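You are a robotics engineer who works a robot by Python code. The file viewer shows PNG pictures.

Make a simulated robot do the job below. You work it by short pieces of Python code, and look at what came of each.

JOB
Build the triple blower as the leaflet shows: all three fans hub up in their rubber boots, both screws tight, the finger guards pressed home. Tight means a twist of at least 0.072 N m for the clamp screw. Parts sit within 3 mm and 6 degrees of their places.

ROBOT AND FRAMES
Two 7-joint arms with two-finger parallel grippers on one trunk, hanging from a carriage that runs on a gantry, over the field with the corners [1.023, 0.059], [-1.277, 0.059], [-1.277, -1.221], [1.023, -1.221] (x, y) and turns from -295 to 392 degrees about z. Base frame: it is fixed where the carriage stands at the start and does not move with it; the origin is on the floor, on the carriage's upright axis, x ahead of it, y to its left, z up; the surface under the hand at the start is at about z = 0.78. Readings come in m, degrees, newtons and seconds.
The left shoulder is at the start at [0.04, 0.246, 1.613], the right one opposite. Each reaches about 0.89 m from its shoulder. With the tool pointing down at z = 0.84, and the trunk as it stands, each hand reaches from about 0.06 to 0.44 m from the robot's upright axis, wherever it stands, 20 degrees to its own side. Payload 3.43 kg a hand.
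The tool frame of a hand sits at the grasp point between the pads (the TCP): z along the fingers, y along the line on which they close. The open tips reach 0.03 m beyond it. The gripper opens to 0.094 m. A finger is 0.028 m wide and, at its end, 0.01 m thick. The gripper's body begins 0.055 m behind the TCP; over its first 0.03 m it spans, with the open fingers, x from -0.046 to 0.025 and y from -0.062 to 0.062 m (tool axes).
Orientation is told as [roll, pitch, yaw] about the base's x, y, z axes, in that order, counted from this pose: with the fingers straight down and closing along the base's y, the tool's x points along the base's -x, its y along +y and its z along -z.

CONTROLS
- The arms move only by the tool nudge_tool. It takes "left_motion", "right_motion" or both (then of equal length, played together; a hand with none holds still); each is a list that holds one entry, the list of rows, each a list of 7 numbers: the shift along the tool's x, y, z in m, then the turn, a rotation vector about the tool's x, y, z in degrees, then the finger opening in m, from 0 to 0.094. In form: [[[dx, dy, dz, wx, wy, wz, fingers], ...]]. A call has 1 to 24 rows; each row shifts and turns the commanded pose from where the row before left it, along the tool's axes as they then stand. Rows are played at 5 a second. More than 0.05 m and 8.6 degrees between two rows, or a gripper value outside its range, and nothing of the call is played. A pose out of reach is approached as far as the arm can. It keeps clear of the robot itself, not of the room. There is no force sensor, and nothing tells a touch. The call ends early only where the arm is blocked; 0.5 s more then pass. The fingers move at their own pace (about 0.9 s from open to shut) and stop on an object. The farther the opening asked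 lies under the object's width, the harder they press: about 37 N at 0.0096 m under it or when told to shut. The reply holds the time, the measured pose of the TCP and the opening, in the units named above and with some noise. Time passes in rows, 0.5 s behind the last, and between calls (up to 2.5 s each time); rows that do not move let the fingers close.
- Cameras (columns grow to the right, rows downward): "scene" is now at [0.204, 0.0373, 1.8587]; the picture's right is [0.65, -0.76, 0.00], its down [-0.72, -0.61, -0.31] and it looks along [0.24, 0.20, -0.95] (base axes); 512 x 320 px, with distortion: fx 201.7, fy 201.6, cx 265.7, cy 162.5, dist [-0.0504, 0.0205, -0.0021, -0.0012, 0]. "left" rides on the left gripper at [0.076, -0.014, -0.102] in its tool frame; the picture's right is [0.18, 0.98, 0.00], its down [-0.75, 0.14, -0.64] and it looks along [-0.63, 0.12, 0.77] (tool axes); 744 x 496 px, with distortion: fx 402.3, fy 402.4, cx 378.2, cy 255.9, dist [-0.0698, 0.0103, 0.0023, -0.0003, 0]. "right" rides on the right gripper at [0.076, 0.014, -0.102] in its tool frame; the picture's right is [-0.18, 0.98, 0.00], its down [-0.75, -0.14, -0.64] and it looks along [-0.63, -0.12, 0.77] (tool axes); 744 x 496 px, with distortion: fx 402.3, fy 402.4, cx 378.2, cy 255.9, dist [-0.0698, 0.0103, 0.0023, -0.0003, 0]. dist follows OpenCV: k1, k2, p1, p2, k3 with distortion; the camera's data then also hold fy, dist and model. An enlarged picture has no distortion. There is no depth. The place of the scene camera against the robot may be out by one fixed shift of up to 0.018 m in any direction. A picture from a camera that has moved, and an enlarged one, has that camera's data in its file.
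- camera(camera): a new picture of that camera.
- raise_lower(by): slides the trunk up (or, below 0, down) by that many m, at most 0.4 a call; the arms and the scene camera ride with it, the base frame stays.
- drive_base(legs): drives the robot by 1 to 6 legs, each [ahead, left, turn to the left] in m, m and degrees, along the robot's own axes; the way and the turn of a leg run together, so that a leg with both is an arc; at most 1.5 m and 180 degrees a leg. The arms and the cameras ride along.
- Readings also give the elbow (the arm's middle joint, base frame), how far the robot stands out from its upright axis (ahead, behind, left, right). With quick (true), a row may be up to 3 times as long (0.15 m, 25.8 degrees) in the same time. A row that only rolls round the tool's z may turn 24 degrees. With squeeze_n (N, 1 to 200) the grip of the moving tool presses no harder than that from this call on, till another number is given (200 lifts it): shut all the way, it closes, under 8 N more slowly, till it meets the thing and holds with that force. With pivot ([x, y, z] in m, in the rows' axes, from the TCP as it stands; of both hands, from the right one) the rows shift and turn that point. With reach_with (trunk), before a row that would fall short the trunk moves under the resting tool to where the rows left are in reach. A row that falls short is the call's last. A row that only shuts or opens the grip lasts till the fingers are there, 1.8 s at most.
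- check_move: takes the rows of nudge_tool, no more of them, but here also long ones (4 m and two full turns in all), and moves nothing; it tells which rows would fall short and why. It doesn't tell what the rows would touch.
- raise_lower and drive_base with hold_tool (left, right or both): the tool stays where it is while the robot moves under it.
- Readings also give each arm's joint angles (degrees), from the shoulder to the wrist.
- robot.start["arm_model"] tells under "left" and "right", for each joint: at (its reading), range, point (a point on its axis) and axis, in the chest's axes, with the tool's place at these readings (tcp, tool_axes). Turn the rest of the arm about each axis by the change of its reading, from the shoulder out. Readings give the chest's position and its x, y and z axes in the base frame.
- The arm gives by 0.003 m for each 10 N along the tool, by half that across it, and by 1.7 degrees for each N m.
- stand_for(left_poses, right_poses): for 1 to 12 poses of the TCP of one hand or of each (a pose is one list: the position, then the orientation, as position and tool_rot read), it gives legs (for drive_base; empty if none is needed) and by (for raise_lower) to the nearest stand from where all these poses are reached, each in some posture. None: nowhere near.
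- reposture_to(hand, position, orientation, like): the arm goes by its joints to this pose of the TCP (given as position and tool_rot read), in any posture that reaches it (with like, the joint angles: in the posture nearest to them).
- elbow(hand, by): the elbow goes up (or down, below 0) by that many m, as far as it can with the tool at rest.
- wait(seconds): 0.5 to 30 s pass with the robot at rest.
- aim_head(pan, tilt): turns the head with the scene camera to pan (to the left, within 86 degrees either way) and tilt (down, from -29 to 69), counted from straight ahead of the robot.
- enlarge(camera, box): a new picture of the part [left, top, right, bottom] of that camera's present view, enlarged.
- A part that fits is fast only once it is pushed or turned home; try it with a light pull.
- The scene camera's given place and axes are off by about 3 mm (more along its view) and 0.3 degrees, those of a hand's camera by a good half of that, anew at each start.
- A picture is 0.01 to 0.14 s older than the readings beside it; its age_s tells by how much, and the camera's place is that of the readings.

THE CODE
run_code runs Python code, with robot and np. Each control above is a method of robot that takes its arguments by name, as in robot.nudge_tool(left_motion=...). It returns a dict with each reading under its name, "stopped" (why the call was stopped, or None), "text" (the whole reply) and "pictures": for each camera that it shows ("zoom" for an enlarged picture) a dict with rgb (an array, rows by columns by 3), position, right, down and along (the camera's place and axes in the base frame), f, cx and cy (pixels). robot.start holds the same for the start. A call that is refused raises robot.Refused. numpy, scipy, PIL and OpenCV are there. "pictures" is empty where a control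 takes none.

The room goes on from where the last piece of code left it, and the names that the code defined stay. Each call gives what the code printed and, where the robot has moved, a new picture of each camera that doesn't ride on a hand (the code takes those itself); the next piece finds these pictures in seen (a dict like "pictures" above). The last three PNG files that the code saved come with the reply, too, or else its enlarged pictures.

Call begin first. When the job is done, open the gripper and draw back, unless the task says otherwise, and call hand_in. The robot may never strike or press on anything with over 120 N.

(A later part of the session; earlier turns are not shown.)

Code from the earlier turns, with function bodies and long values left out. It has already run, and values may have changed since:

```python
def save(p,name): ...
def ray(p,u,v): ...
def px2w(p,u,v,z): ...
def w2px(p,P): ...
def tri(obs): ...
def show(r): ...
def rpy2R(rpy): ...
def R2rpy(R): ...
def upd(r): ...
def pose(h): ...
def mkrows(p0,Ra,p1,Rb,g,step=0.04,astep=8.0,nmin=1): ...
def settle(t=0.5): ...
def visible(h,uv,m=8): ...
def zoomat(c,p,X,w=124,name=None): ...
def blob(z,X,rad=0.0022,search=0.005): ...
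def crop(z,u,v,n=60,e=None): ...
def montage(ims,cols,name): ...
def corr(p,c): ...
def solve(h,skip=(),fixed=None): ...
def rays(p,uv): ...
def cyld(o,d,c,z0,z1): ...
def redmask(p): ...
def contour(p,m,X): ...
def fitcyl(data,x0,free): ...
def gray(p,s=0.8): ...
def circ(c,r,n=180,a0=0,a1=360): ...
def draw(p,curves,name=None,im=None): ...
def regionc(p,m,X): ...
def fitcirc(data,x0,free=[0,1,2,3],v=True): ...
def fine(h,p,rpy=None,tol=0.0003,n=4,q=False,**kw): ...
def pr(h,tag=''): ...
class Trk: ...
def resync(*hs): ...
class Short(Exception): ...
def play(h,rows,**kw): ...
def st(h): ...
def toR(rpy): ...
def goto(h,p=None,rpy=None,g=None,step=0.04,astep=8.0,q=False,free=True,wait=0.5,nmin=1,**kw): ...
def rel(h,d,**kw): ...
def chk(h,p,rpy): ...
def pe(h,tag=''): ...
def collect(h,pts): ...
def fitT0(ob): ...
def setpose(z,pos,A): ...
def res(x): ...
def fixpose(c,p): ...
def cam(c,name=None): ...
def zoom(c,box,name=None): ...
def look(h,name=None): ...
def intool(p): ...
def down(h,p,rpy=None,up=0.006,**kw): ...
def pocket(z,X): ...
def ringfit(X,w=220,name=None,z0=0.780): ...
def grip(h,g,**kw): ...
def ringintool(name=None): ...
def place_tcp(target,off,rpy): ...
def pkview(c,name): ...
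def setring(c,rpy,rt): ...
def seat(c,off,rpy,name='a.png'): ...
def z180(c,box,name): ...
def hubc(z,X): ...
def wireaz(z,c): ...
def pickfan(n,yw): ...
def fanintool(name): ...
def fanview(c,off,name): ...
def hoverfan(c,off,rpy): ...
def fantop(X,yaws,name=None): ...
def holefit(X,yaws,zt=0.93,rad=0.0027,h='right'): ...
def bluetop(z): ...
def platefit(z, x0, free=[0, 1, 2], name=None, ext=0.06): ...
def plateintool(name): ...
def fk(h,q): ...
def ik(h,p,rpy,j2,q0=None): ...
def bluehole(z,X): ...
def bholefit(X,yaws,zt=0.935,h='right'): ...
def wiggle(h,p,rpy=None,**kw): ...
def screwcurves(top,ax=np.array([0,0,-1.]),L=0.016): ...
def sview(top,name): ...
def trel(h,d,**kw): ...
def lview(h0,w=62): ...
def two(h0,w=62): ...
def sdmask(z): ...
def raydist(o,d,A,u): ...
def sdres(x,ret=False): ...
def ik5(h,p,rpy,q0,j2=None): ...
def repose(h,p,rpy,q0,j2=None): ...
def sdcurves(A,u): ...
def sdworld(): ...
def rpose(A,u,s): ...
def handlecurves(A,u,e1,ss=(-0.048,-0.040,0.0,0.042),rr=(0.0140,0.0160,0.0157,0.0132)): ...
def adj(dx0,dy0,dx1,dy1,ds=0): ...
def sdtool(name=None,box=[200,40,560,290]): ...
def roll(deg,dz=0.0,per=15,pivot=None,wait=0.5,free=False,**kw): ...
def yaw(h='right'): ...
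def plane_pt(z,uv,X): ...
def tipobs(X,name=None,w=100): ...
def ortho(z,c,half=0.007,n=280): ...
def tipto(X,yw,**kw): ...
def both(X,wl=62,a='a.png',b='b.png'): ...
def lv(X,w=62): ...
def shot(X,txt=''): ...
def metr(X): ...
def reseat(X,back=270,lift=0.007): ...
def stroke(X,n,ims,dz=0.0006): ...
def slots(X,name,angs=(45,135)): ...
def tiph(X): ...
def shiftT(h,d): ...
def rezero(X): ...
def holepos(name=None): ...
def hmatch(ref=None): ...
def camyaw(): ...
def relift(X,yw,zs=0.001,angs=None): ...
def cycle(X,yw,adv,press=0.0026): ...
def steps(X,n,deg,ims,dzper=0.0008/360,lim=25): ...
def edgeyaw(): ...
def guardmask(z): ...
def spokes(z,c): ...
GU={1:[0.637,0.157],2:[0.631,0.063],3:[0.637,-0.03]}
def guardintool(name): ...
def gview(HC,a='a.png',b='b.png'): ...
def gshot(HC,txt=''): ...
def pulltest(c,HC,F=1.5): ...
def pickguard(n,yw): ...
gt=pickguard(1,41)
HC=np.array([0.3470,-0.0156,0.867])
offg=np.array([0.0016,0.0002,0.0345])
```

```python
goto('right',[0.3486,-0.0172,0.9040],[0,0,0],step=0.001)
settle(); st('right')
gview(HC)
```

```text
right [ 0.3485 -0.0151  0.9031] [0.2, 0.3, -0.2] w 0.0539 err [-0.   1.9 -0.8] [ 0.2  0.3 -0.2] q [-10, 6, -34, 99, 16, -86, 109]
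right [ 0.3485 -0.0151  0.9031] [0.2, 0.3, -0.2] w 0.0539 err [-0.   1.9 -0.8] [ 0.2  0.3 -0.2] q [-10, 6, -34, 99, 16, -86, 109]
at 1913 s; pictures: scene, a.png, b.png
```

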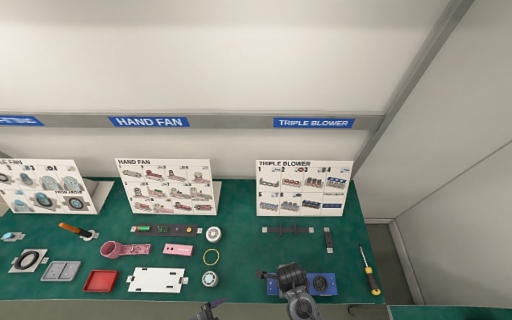

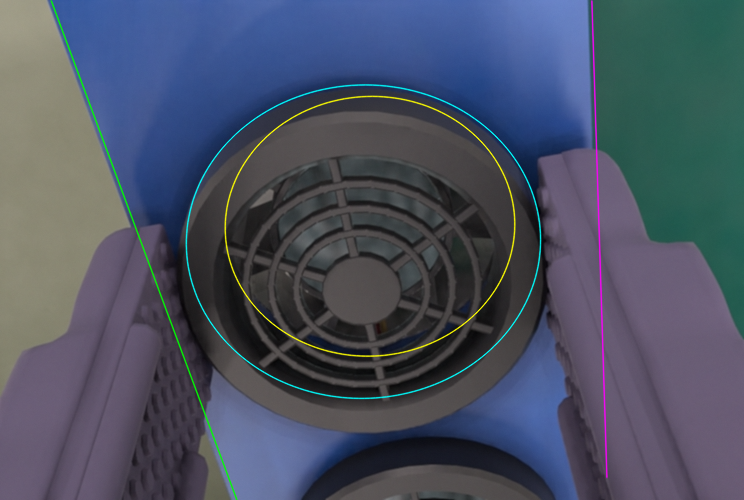

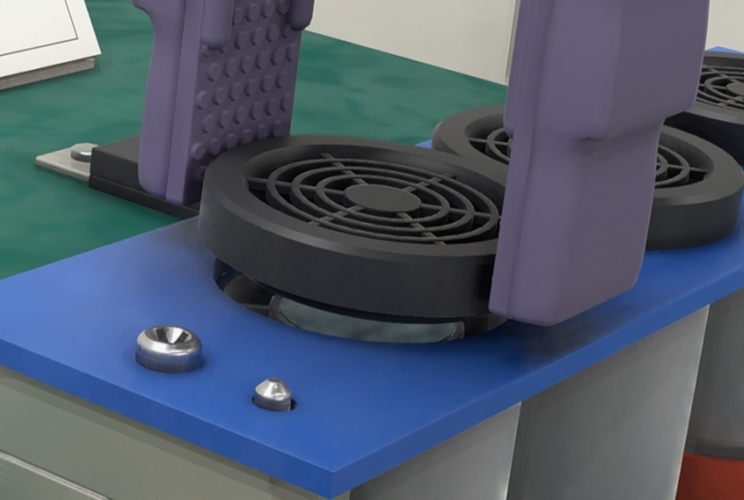

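```python
ims=[]
for z in [0.9020,0.9005,0.8990,0.8975,0.8960]:
    goto('right',[0.3483,-0.0166,z],[0,0,0],step=0.0007,free=False)
    settle()
    st('right')
    ims.append(gshot(HC,'%.4f'%z))
montage(ims,2,'a.png')
```

```text
right [ 0.3487 -0.0167  0.9019] [0.2, 0.3, -0.2] w 0.0539 err [ 0.4 -0.1 -0.1] [ 0.2  0.3 -0.2] q [-10, 6, -34, 98, 16, -86, 109]
right [ 0.3487 -0.0167  0.9019] [0.2, 0.3, -0.2] w 0.0539 err [ 0.4 -0.1 -0.1] [ 0.2  0.3 -0.2] q [-10, 6, -34, 98, 16, -86, 109]
right [ 0.3471 -0.0161  0.9005] [0.3, 0.3, -0.2] w 0.0539 err [-1.2  0.5  0. ] [ 0.3  0.3 -0.2] q [-10, 6, -34, 98, 16, -86, 109]
right [ 0.3475 -0.0174  0.9007] [0.2, 0.3, -0.2] w 0.0539 err [-0.8 -0.8  0.2] [ 0.2  0.3 -0.2] q [-10, 6, -34, 98, 16, -86, 109]
right [ 0.3482 -0.0152  0.8996] [0.2, 0.3, -0.2] w 0.0539 err [-0.1  1.4  0.6] [ 0.2  0.3 -0.2] q [-10, 6, -34, 98, 16, -86, 109]
right [ 0.3482 -0.0152  0.8996] [0.3, 0.3, -0.2] w 0.0539 err [-0.1  1.4  0.6] [ 0.3  0.3 -0.2] q [-10, 6, -34, 98, 16, -86, 109]
right [ 0.3483 -0.0151  0.8986] [-0.3, 0.1, -0.2] w 0.0539 err [0.  1.5 1.1] [-0.3  0.1 -0.2] q [-10, 5, -34, 97, 16, -86, 109]
right [ 0.3483 -0.0151  0.8986] [-0.3, 0.1, -0.2] w 0.0539 err [0.  1.5 1.1] [-0.3  0.1 -0.2] q [-10, 5, -34, 97, 16, -86, 109]
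right [ 0.3483 -0.0148  0.8985] [-0.4, 0.4, -0.3] w 0.0539 err [0.  1.8 2.5] [-0.4  0.4 -0.3] q [-10, 5, -34, 97, 16, -86, 108]
right [ 0.3483 -0.0148  0.8985] [-0.4, 0.4, -0.3] w 0.0539 err [0.  1.8 2.5] [-0.4  0.4 -0.3] q [-10, 5, -34, 97, 16, -86, 108]
at 1922 s; pictures: scene, a.png
```

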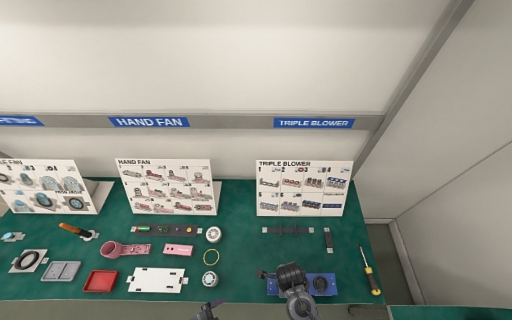

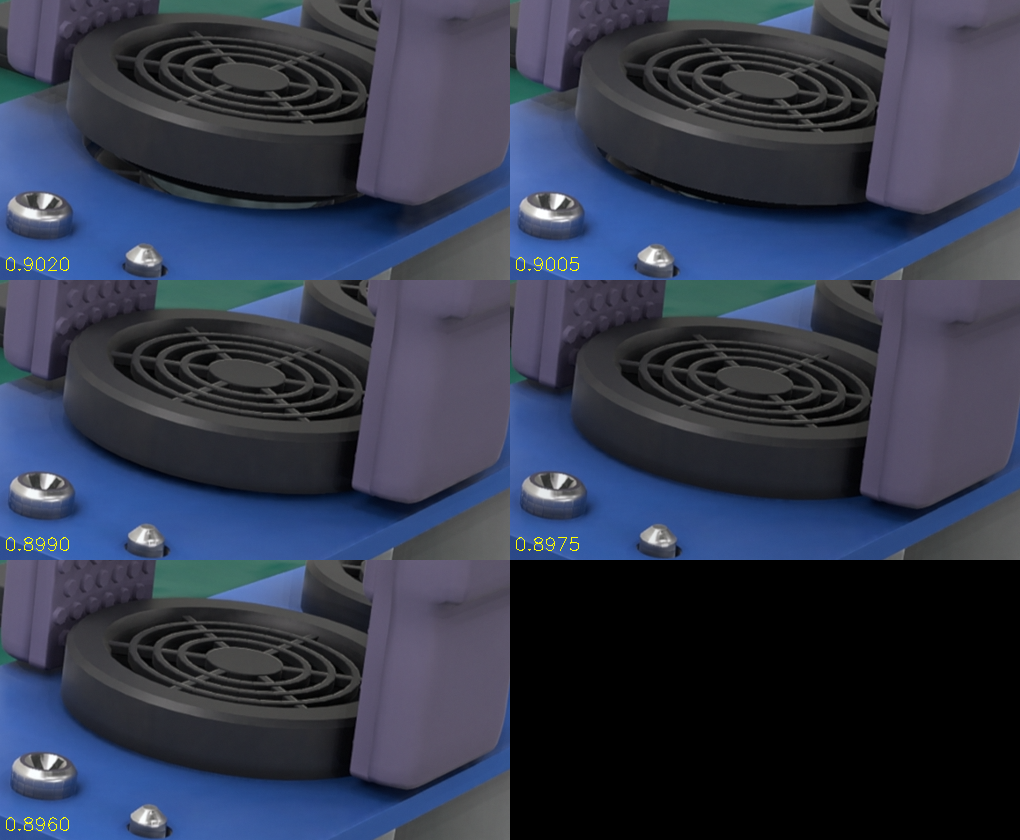

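```python
goto('right',[0.3483,-0.0156,0.8984],[0,0,0],step=0.001,free=False)
grip('right',0.068)
rel('right',[0,0,0.022])
settle(); resync('right')
ims=[gshot(HC,'released')]
grip('right',0.040)
goto('right',[0.3470,-0.0157,0.909],[0,0,0],step=0.003)
settle(); st('right'); ims.append(gshot(HC,'0.909'))
for z in [0.905,0.901,0.897]:
    goto('right',[0.3470,-0.0157,z],[0,0,0],step=0.001,free=False)
    settle(); st('right'); ims.append(gshot(HC,'%.3f'%z))
goto('right',[0.3470,-0.0157,0.925],[0,0,0],step=0.003,free=False)
settle(); st('right'); ims.append(gshot(HC,'after'))
montage(ims,2,'a.png')
```

```text
right [ 0.3483 -0.0149  0.8985] [-0.5, 0.3, -0.3] w 0.0538 err [0.  0.7 0.1] [-0.5  0.3 -0.3] q [-10, 5, -34, 97, 16, -86, 108]
right [ 0.3493 -0.0152  0.8983] [0.0, 0.3, -0.2] w 0.0678 err [ 1.   0.4 -0.1] [ 0.   0.3 -0.2] q [-10, 5, -34, 98, 16, -86, 109]
right [ 0.3472 -0.0152  0.92  ] [0.0, 0.3, -0.2] w 0.0678 err [-1.   0.3 -0.4] [-0.   0.3 -0.2] q [-10, 7, -35, 102, 17, -89, 109]
right [ 0.3472 -0.0152  0.92  ] [0.0, 0.3, -0.2] w 0.0396 err [0. 0. 0.] [0. 0. 0.] q [-10, 7, -35, 102, 17, -89, 109]
right [ 0.3484 -0.0142  0.9088] [0.1, -0.1, 0.4] w 0.0396 err [ 0.7  0.7 -0.1] [ 0.  -0.   0.2] q [-10, 6, -35, 99, 17, -88, 109]
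right [ 0.3485 -0.0142  0.9088] [0.1, -0.2, 0.4] w 0.0396 err [ 0.8  0.7 -0.1] [ 0.  -0.1  0.2] q [-10, 6, -35, 99, 17, -88, 109]
right [ 0.3481 -0.0171  0.9046] [0.1, -0.1, 0.4] w 0.0396 err [ 1.1 -1.4 -0.4] [ 0.1 -0.1  0.4] q [-10, 6, -35, 99, 17, -87, 109]
right [ 0.3481 -0.0171  0.9046] [0.1, -0.1, 0.4] w 0.0396 err [ 1.1 -1.4 -0.4] [ 0.1 -0.1  0.4] q [-10, 6, -35, 99, 17, -87, 109]
right [ 0.348  -0.017   0.9045] [0.0, -0.1, 0.4] w 0.0398 err [ 1.  -1.3  3.5] [ 0.  -0.1  0.4] q [-10, 6, -35, 99, 17, -87, 109]
right [ 0.348  -0.017   0.9045] [0.0, -0.1, 0.4] w 0.0398 err [ 1.  -1.3  3.5] [ 0.  -0.1  0.4] q [-10, 6, -35, 99, 17, -87, 109]
right [ 0.348  -0.0169  0.9045] [0.0, -0.2, 0.0] w 0.0398 err [ 1.  -1.2  7.5] [-0.  -0.2  0. ] q [-10, 6, -35, 99, 17, -87, 109]
right [ 0.348  -0.0168  0.9045] [0.0, -0.2, 0.0] w 0.0398 err [ 1.  -1.1  7.5] [-0.  -0.2  0. ] q [-10, 6, -35, 99, 17, -87, 109]
right [ 0.3484 -0.0162  0.9247] [0.0, -0.2, 0.0] w 0.04 err [ 1.4 -0.5 -0.3] [-0.  -0.2  0. ] q [-10, 7, -36, 102, 18, -90, 109]
right [ 0.3483 -0.0162  0.9246] [0.0, -0.2, 0.0] w 0.04 err [ 1.3 -0.5 -0.4] [-0.  -0.2  0. ] q [-10, 7, -36, 102, 18, -90, 109]
at 1941 s; pictures: scene, a.png
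```

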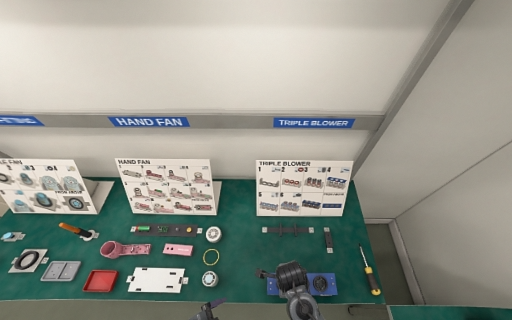

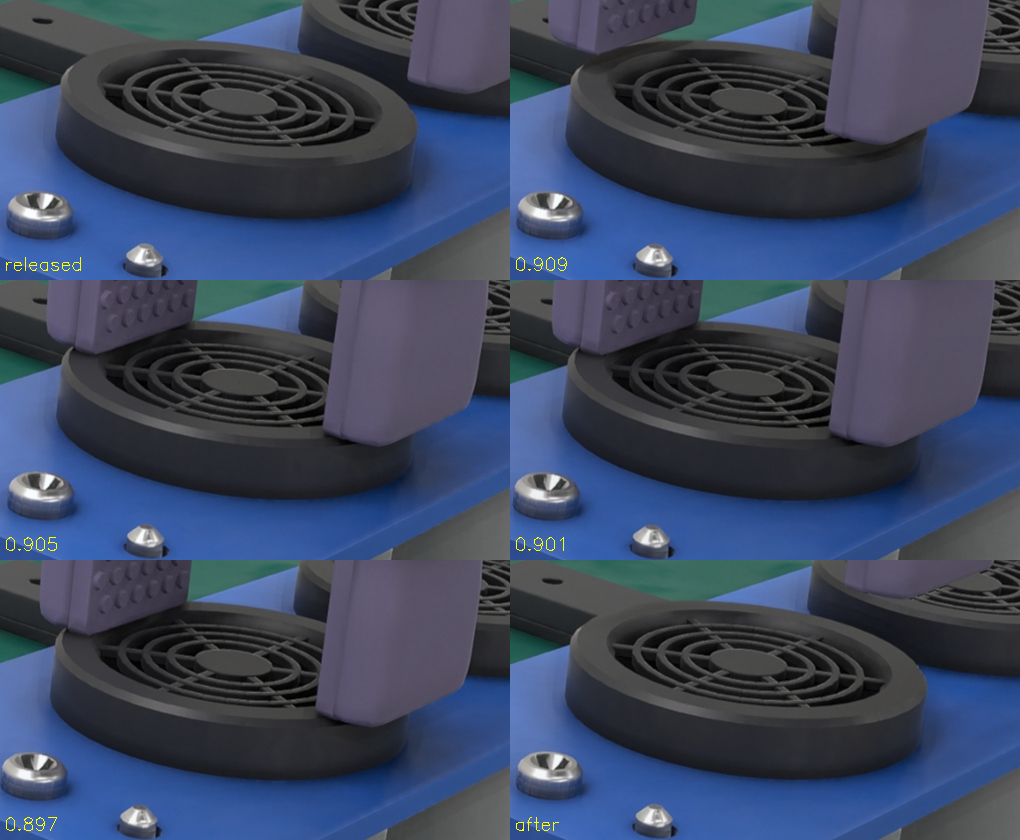

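```python
ims=pulltest([0.3468,-0.0157],HC)
montage(ims,2,'a.png')
grip('right',0.07,squeeze_n=35)
rel('right',[0,0,0.04])
settle(); st('right')
```

```text
right [ 0.3483 -0.0162  0.9246] [0.0, -0.2, 0.0] w 0.0656 err [ 1.3 -0.5 -0.4] [-0.  -0.2  0. ] q [-10, 7, -36, 102, 18, -90, 109]
right [ 0.348  -0.0162  0.8989] [0.0, -0.2, 0.0] w 0.0656 err [ 1.2 -0.5  0.4] [-0.  -0.2  0. ] q [-10, 6, -35, 98, 18, -86, 108]
right [ 0.3467 -0.0158  0.899 ] [0.1, -0.2, 0.0] w 0.0548 err [-0.1 -0.1  0.5] [ 0.1 -0.2  0. ] q [-10, 6, -35, 98, 18, -86, 108]
right [ 0.3467 -0.0162  0.8993] [0.0, -0.2, 0.0] w 0.0548 err [-0.1 -0.5 -1.2] [-0.  -0.2  0. ] q [-10, 6, -35, 98, 18, -86, 108]
right [ 0.3474 -0.0165  0.9015] [0.0, -0.2, 0.0] w 0.0548 err [ 0.6 -0.8 -1. ] [-0.  -0.2  0. ] q [-10, 6, -35, 98, 18, -87, 108]
right [ 0.348  -0.0162  0.9033] [0.0, -0.2, 0.0] w 0.07 err [ 1.2 -0.5  0.8] [-0.  -0.2  0. ] q [-10, 6, -35, 98, 18, -87, 108]
right [ 0.3477 -0.0167  0.9424] [0.0, -0.2, 0.0] w 0.07 err [ 0.6 -0.7 -0.1] [-0.  -0.2 -0. ] q [-9, 8, -38, 105, 19, -93, 109]
right [ 0.3476 -0.0168  0.9423] [0.0, -0.2, 0.0] w 0.07 err [ 0.5 -0.8 -0.2] [-0.  -0.2 -0. ] q [-9, 8, -38, 105, 19, -93, 109]
at 1958 s; pictures: scene, a.png
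```

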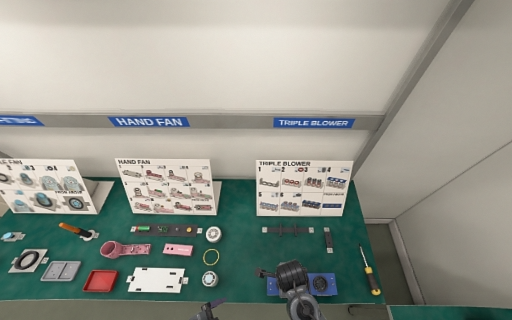

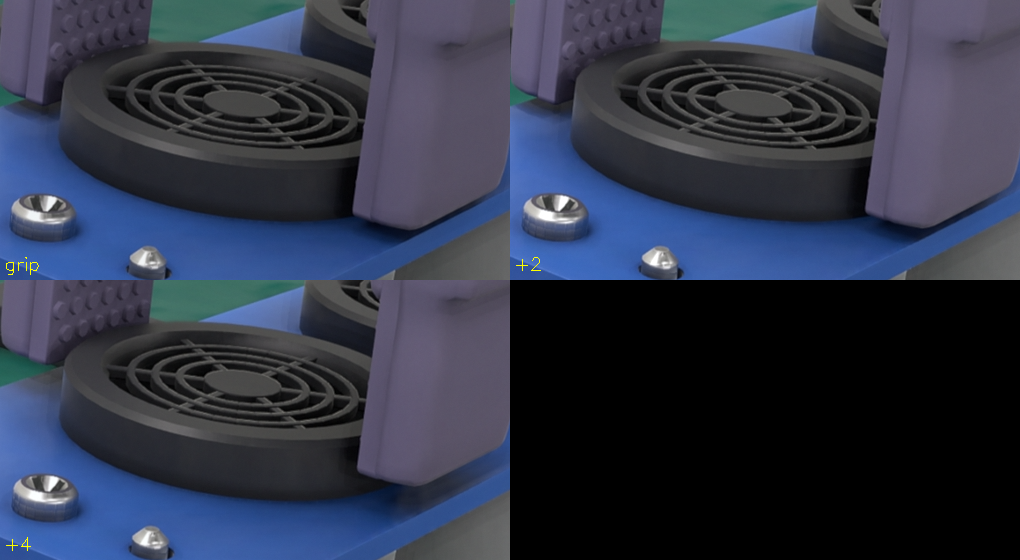

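```python
grip('right',0.094,squeeze_n=200)
goto('right',[0.47,-0.016,0.965],[0,0,0])
settle(); st('right')
look('right','a.png')
goto('right',[0.62,-0.016,0.95],[0,0,0])
settle()
look('right','b.png')
look('left','c.png')
```

```text
right [ 0.3476 -0.0168  0.9423] [0.0, -0.2, 0.0] w 0.0937 err [ 0.5 -0.8 -0.2] [-0.  -0.2 -0. ] q [-9, 8, -38, 105, 19, -93, 109]
right [ 0.4707 -0.0162  0.9637] [0.0, -0.2, -0.1] w 0.0937 err [ 0.5 -0.1 -0.9] [-0.  -0.3 -0.1] q [-19, 8, -16, 115, 17, -95, 90]
right [ 0.4707 -0.0161  0.9638] [0.0, -0.2, -0.1] w 0.0937 err [ 0.5  0.  -0.8] [-0.  -0.3 -0.1] q [-19, 8, -16, 115, 17, -95, 90]
right [ 0.6216 -0.0161  0.9516] [0.0, -0.3, 0.1] w 0.0937 err [ 1.3 -0.1  0.7] [-0.  -0.1  0.1] q [-18, -4, 16, 112, 13, -94, 61]
at 1965 s; pictures: scene, a.png, b.png, c.png
```

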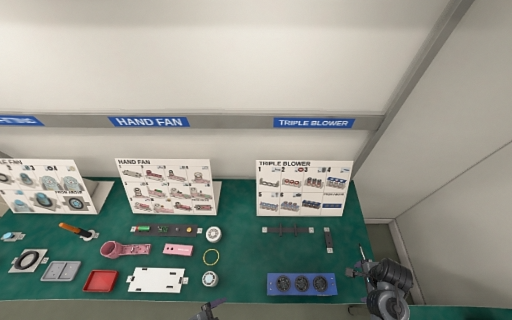

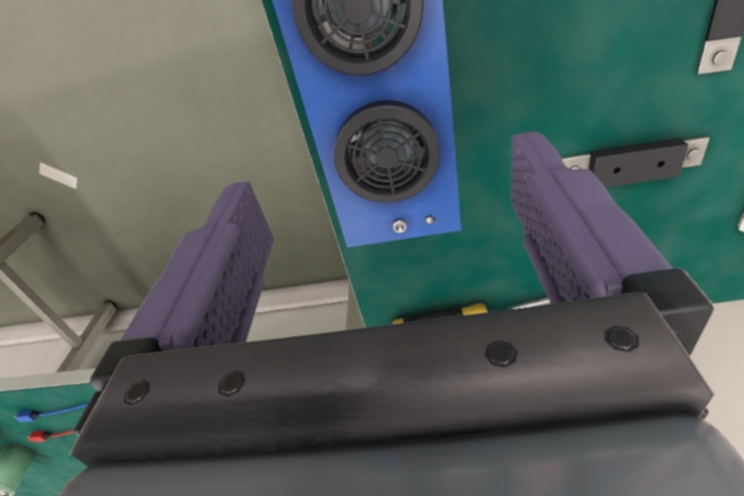

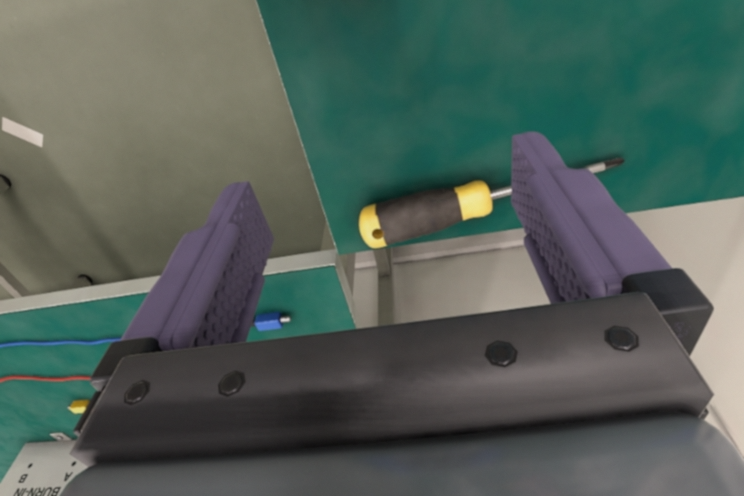

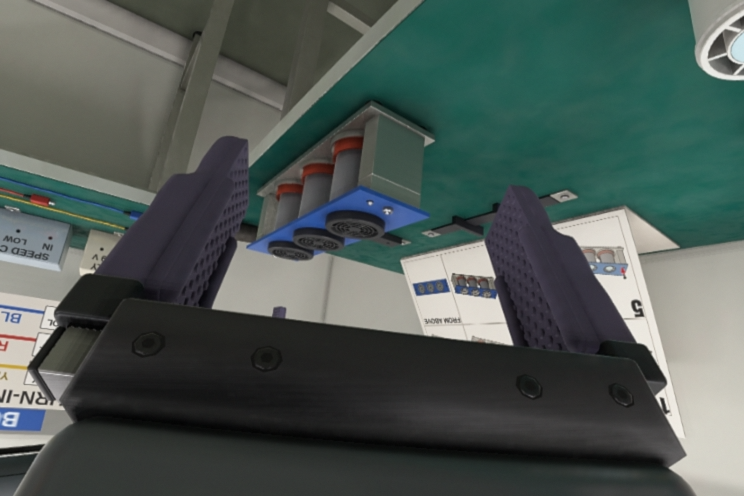

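```python
from PIL import Image
r=robot.enlarge(camera='left',box=[230,90,450,270])
Image.fromarray(np.ascontiguousarray(r['pictures']['zoom']['rgb'][::-1,::-1])).save('a.png')
r=robot.enlarge(camera='scene',box=[250,152,358,222])
Image.fromarray(r['pictures']['zoom']['rgb']).resize((1024,664),Image.LANCZOS).save('b.png')
r=robot.enlarge(camera='scene',box=[258,256,346,311])
Image.fromarray(r['pictures']['zoom']['rgb']).resize((1024,640),Image.LANCZOS).save('c.png')
```

```text
at 1965 s; pictures: a.png, b.png, c.png
```

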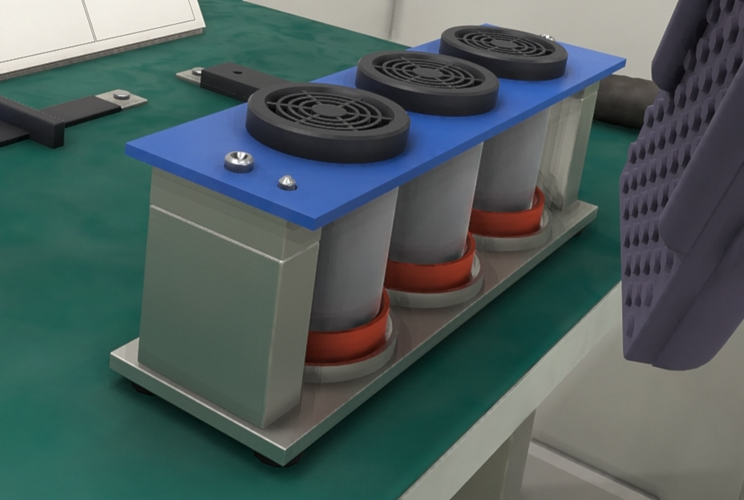

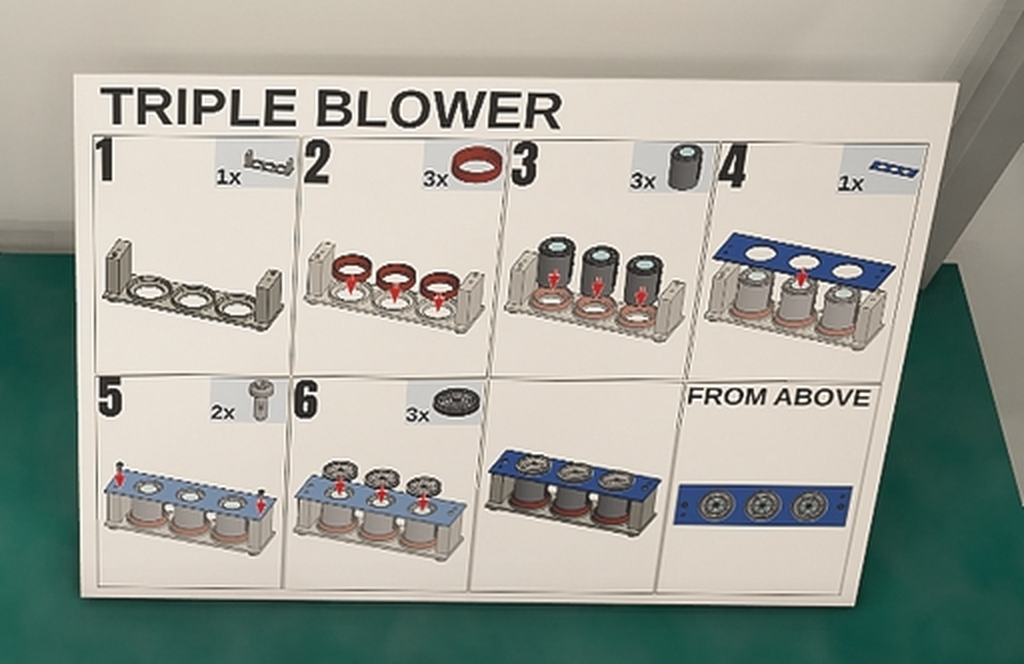

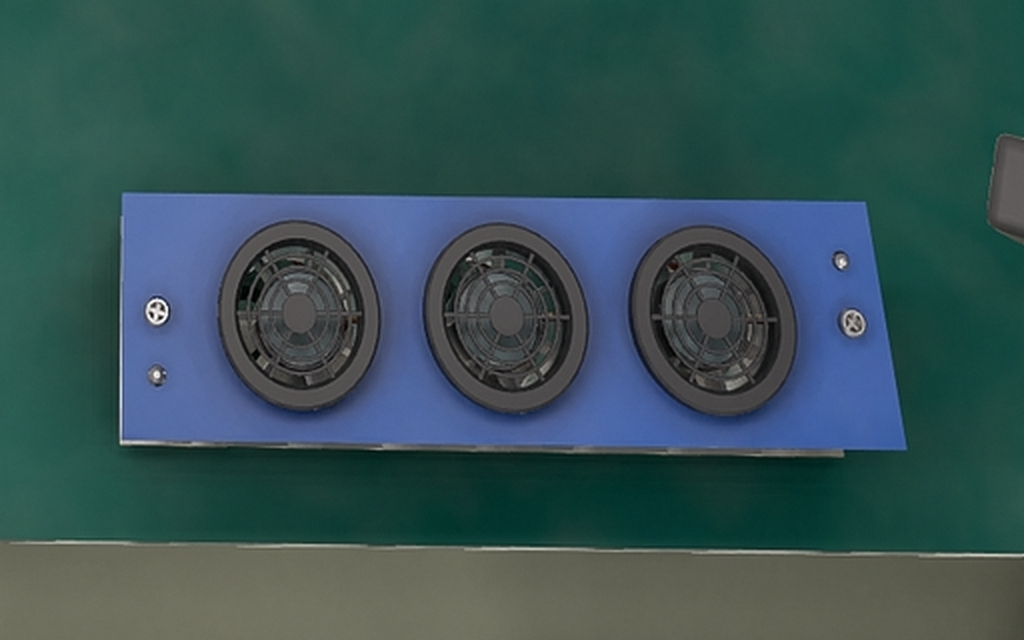

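```python
goto('right',[0.53,-0.016,0.945],[0,0,0])
settle()
def zc(c,X,half,name):
    p=robot.camera(camera=c)['pictures'][c]
    d=np.array(X)-np.array(p['position'])
    u=p['cx']+p['f']*d@np.array(p['right'])/(d@np.array(p['along']))
    v=p['cy']+p['f']*d@np.array(p['down'])/(d@np.array(p['along']))
    box=[int(u-half*1.5),int(v-half),int(u+half*1.5),int(v+half)]
    rgb=robot.enlarge(camera=c,box=box)['pictures']['zoom']['rgb']
    if c=='left': rgb=np.ascontiguousarray(rgb[::-1,::-1])
    Image.fromarray(rgb).save(name)
zc('right',[0.5344,-0.0166,0.868],45,'a.png')
zc('left',[0.2984,-0.0155,0.868],42,'b.png')
```

```text
right [ 0.5302 -0.0179  0.9444] [0.0, -0.3, 0.1] w 0.0937 err [ 0.2 -1.5 -0.5] [-0.  -0.3  0.2] q [-21, 2, -3, 113, 18, -92, 76]
at 1967 s; pictures: scene, a.png, b.png
```

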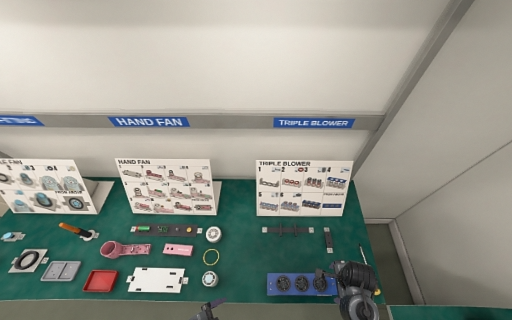

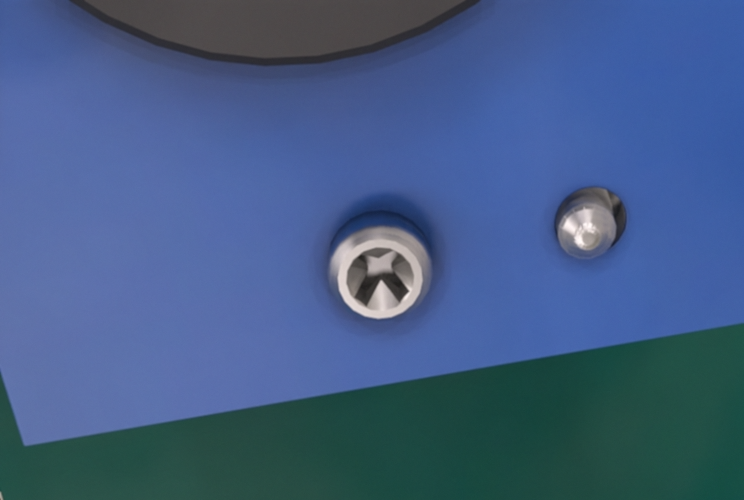

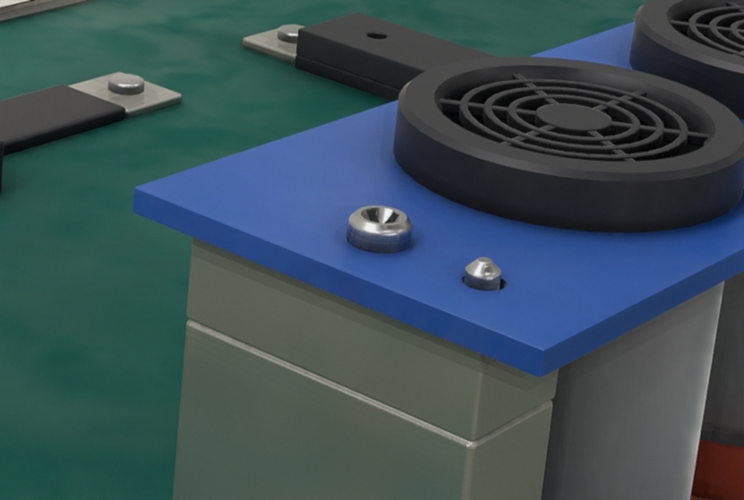

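```python
print({k:v for k,v in robot.start.items() if 'chest' in k})
r=robot.raise_lower(by=0.13)
print(r['text'][:900], r['stopped'])
```

```text
{'chest position': [0.0001, -0.0002, 1.6136], 'chest axes': [[1.0, 0.0, 0.0], [0.0, 1.0, 0.0], [0.0, 0.0, 1.0]]}
t: 1968.8
left_position: [0.1494, -0.1262, 1.0856]
left_tool_rot: [0.3, -35.2, 27.7]
left_grip_width: 0.0939
left_joint angles: [-42.5, 4.8, 3.6, 120.7, -54.4, -43.6, -10.8]
left_elbow: [0.0002, -0.4933, 1.3432]
right_position: [0.53, -0.0174, 1.0741]
right_tool_rot: [0.0, -0.3, 0.1]
right_grip_width: 0.0937
right_joint angles: [-21.4, 1.2, -1.7, 113.0, 13.2, -91.6, 79.3]
right_elbow: [0.529, -0.3814, 1.2849]
trunk travel left (down, up): [-0.766, 0.015]
robot x, y, heading: [0.275, -0.324, 90.2]
stands out: [0.368, 0.231, 0.339, 0.307]
chest position: [0.2749, -0.326, 1.6132]
chest axes: [[-0.0076, 1.0, 0.0], [-1.0, -0.0076, 0.0], [0.0, 0.0, 1.0]]
head pan, tilt: [0.1, 55.0] None
at 1969 s; pictures: scene
```

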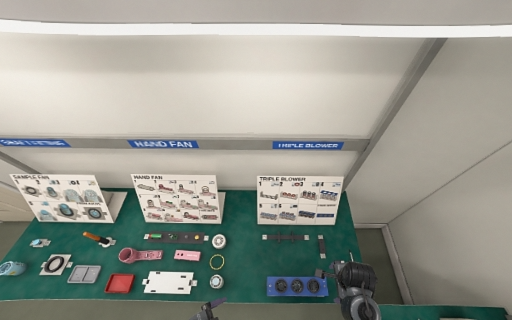

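```python
resync('right'); resync('left')
chk('right',[0.56,-0.12,1.06],[0,0,10])
try:
    goto('right',[0.56,-0.10,1.06],[0,0,10])
except Exception as e:
    print('short',e)
robot.wait(seconds=3)
st('right'); st('left')
r=robot.enlarge(camera='scene',box=[240,215,380,303])
Image.fromarray(r['pictures']['zoom']['rgb']).resize((1024,644),Image.LANCZOS).save('a.png')
```

```text
every row is in reach
right [ 0.5601 -0.1008  1.0611] [-0.1, 0.3, 9.9] w 0.0937 err [ 0.1 -0.4  0.5] [ 0.   0.2 -0. ] q [-34, -8, 10, 119, 7, -84, 62]
right [ 0.5601 -0.1008  1.0611] [-0.1, 0.3, 9.9] w 0.0937 err [ 0.1 -0.4  0.5] [ 0.   0.2 -0. ] q [-34, -8, 10, 119, 7, -84, 62]
left [ 0.1491 -0.1267  1.0859] [0.3, -35.2, 27.7] w 0.0939 err [-0.2 -0.3 -0.1] [0. 0. 0.] q [-43, 5, 4, 121, -54, -44, -11]
at 1975 s; pictures: scene, a.png
```

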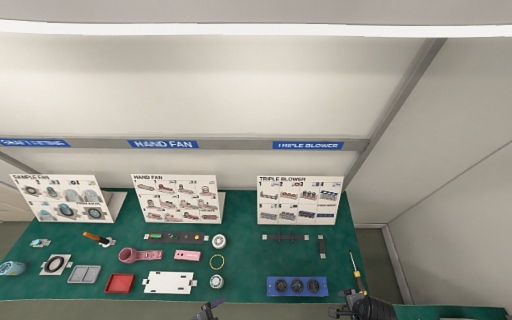

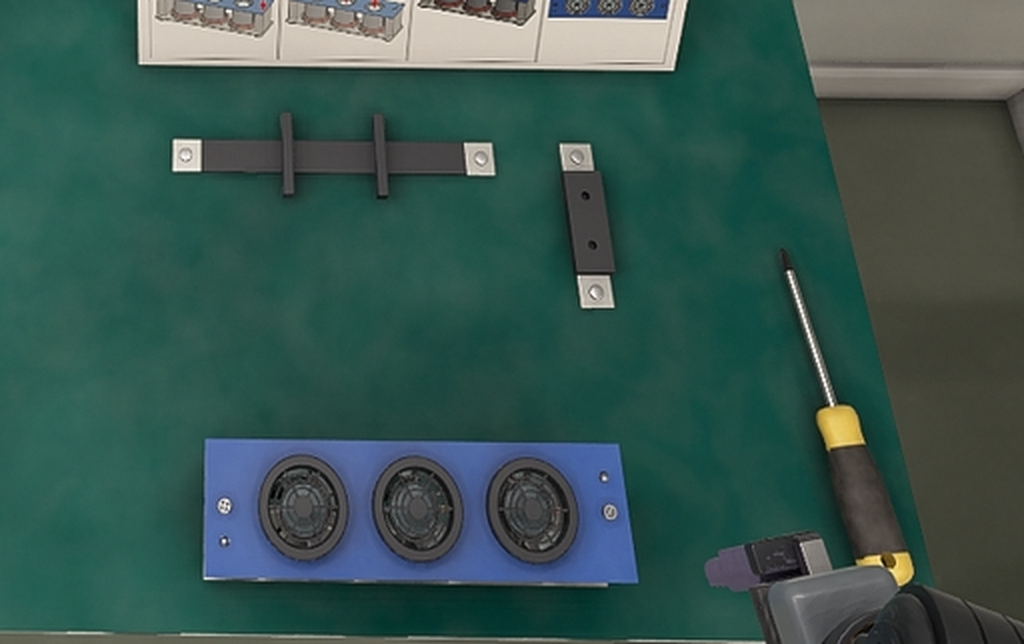

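Request:
hand_in()

```text
Handed in.
```

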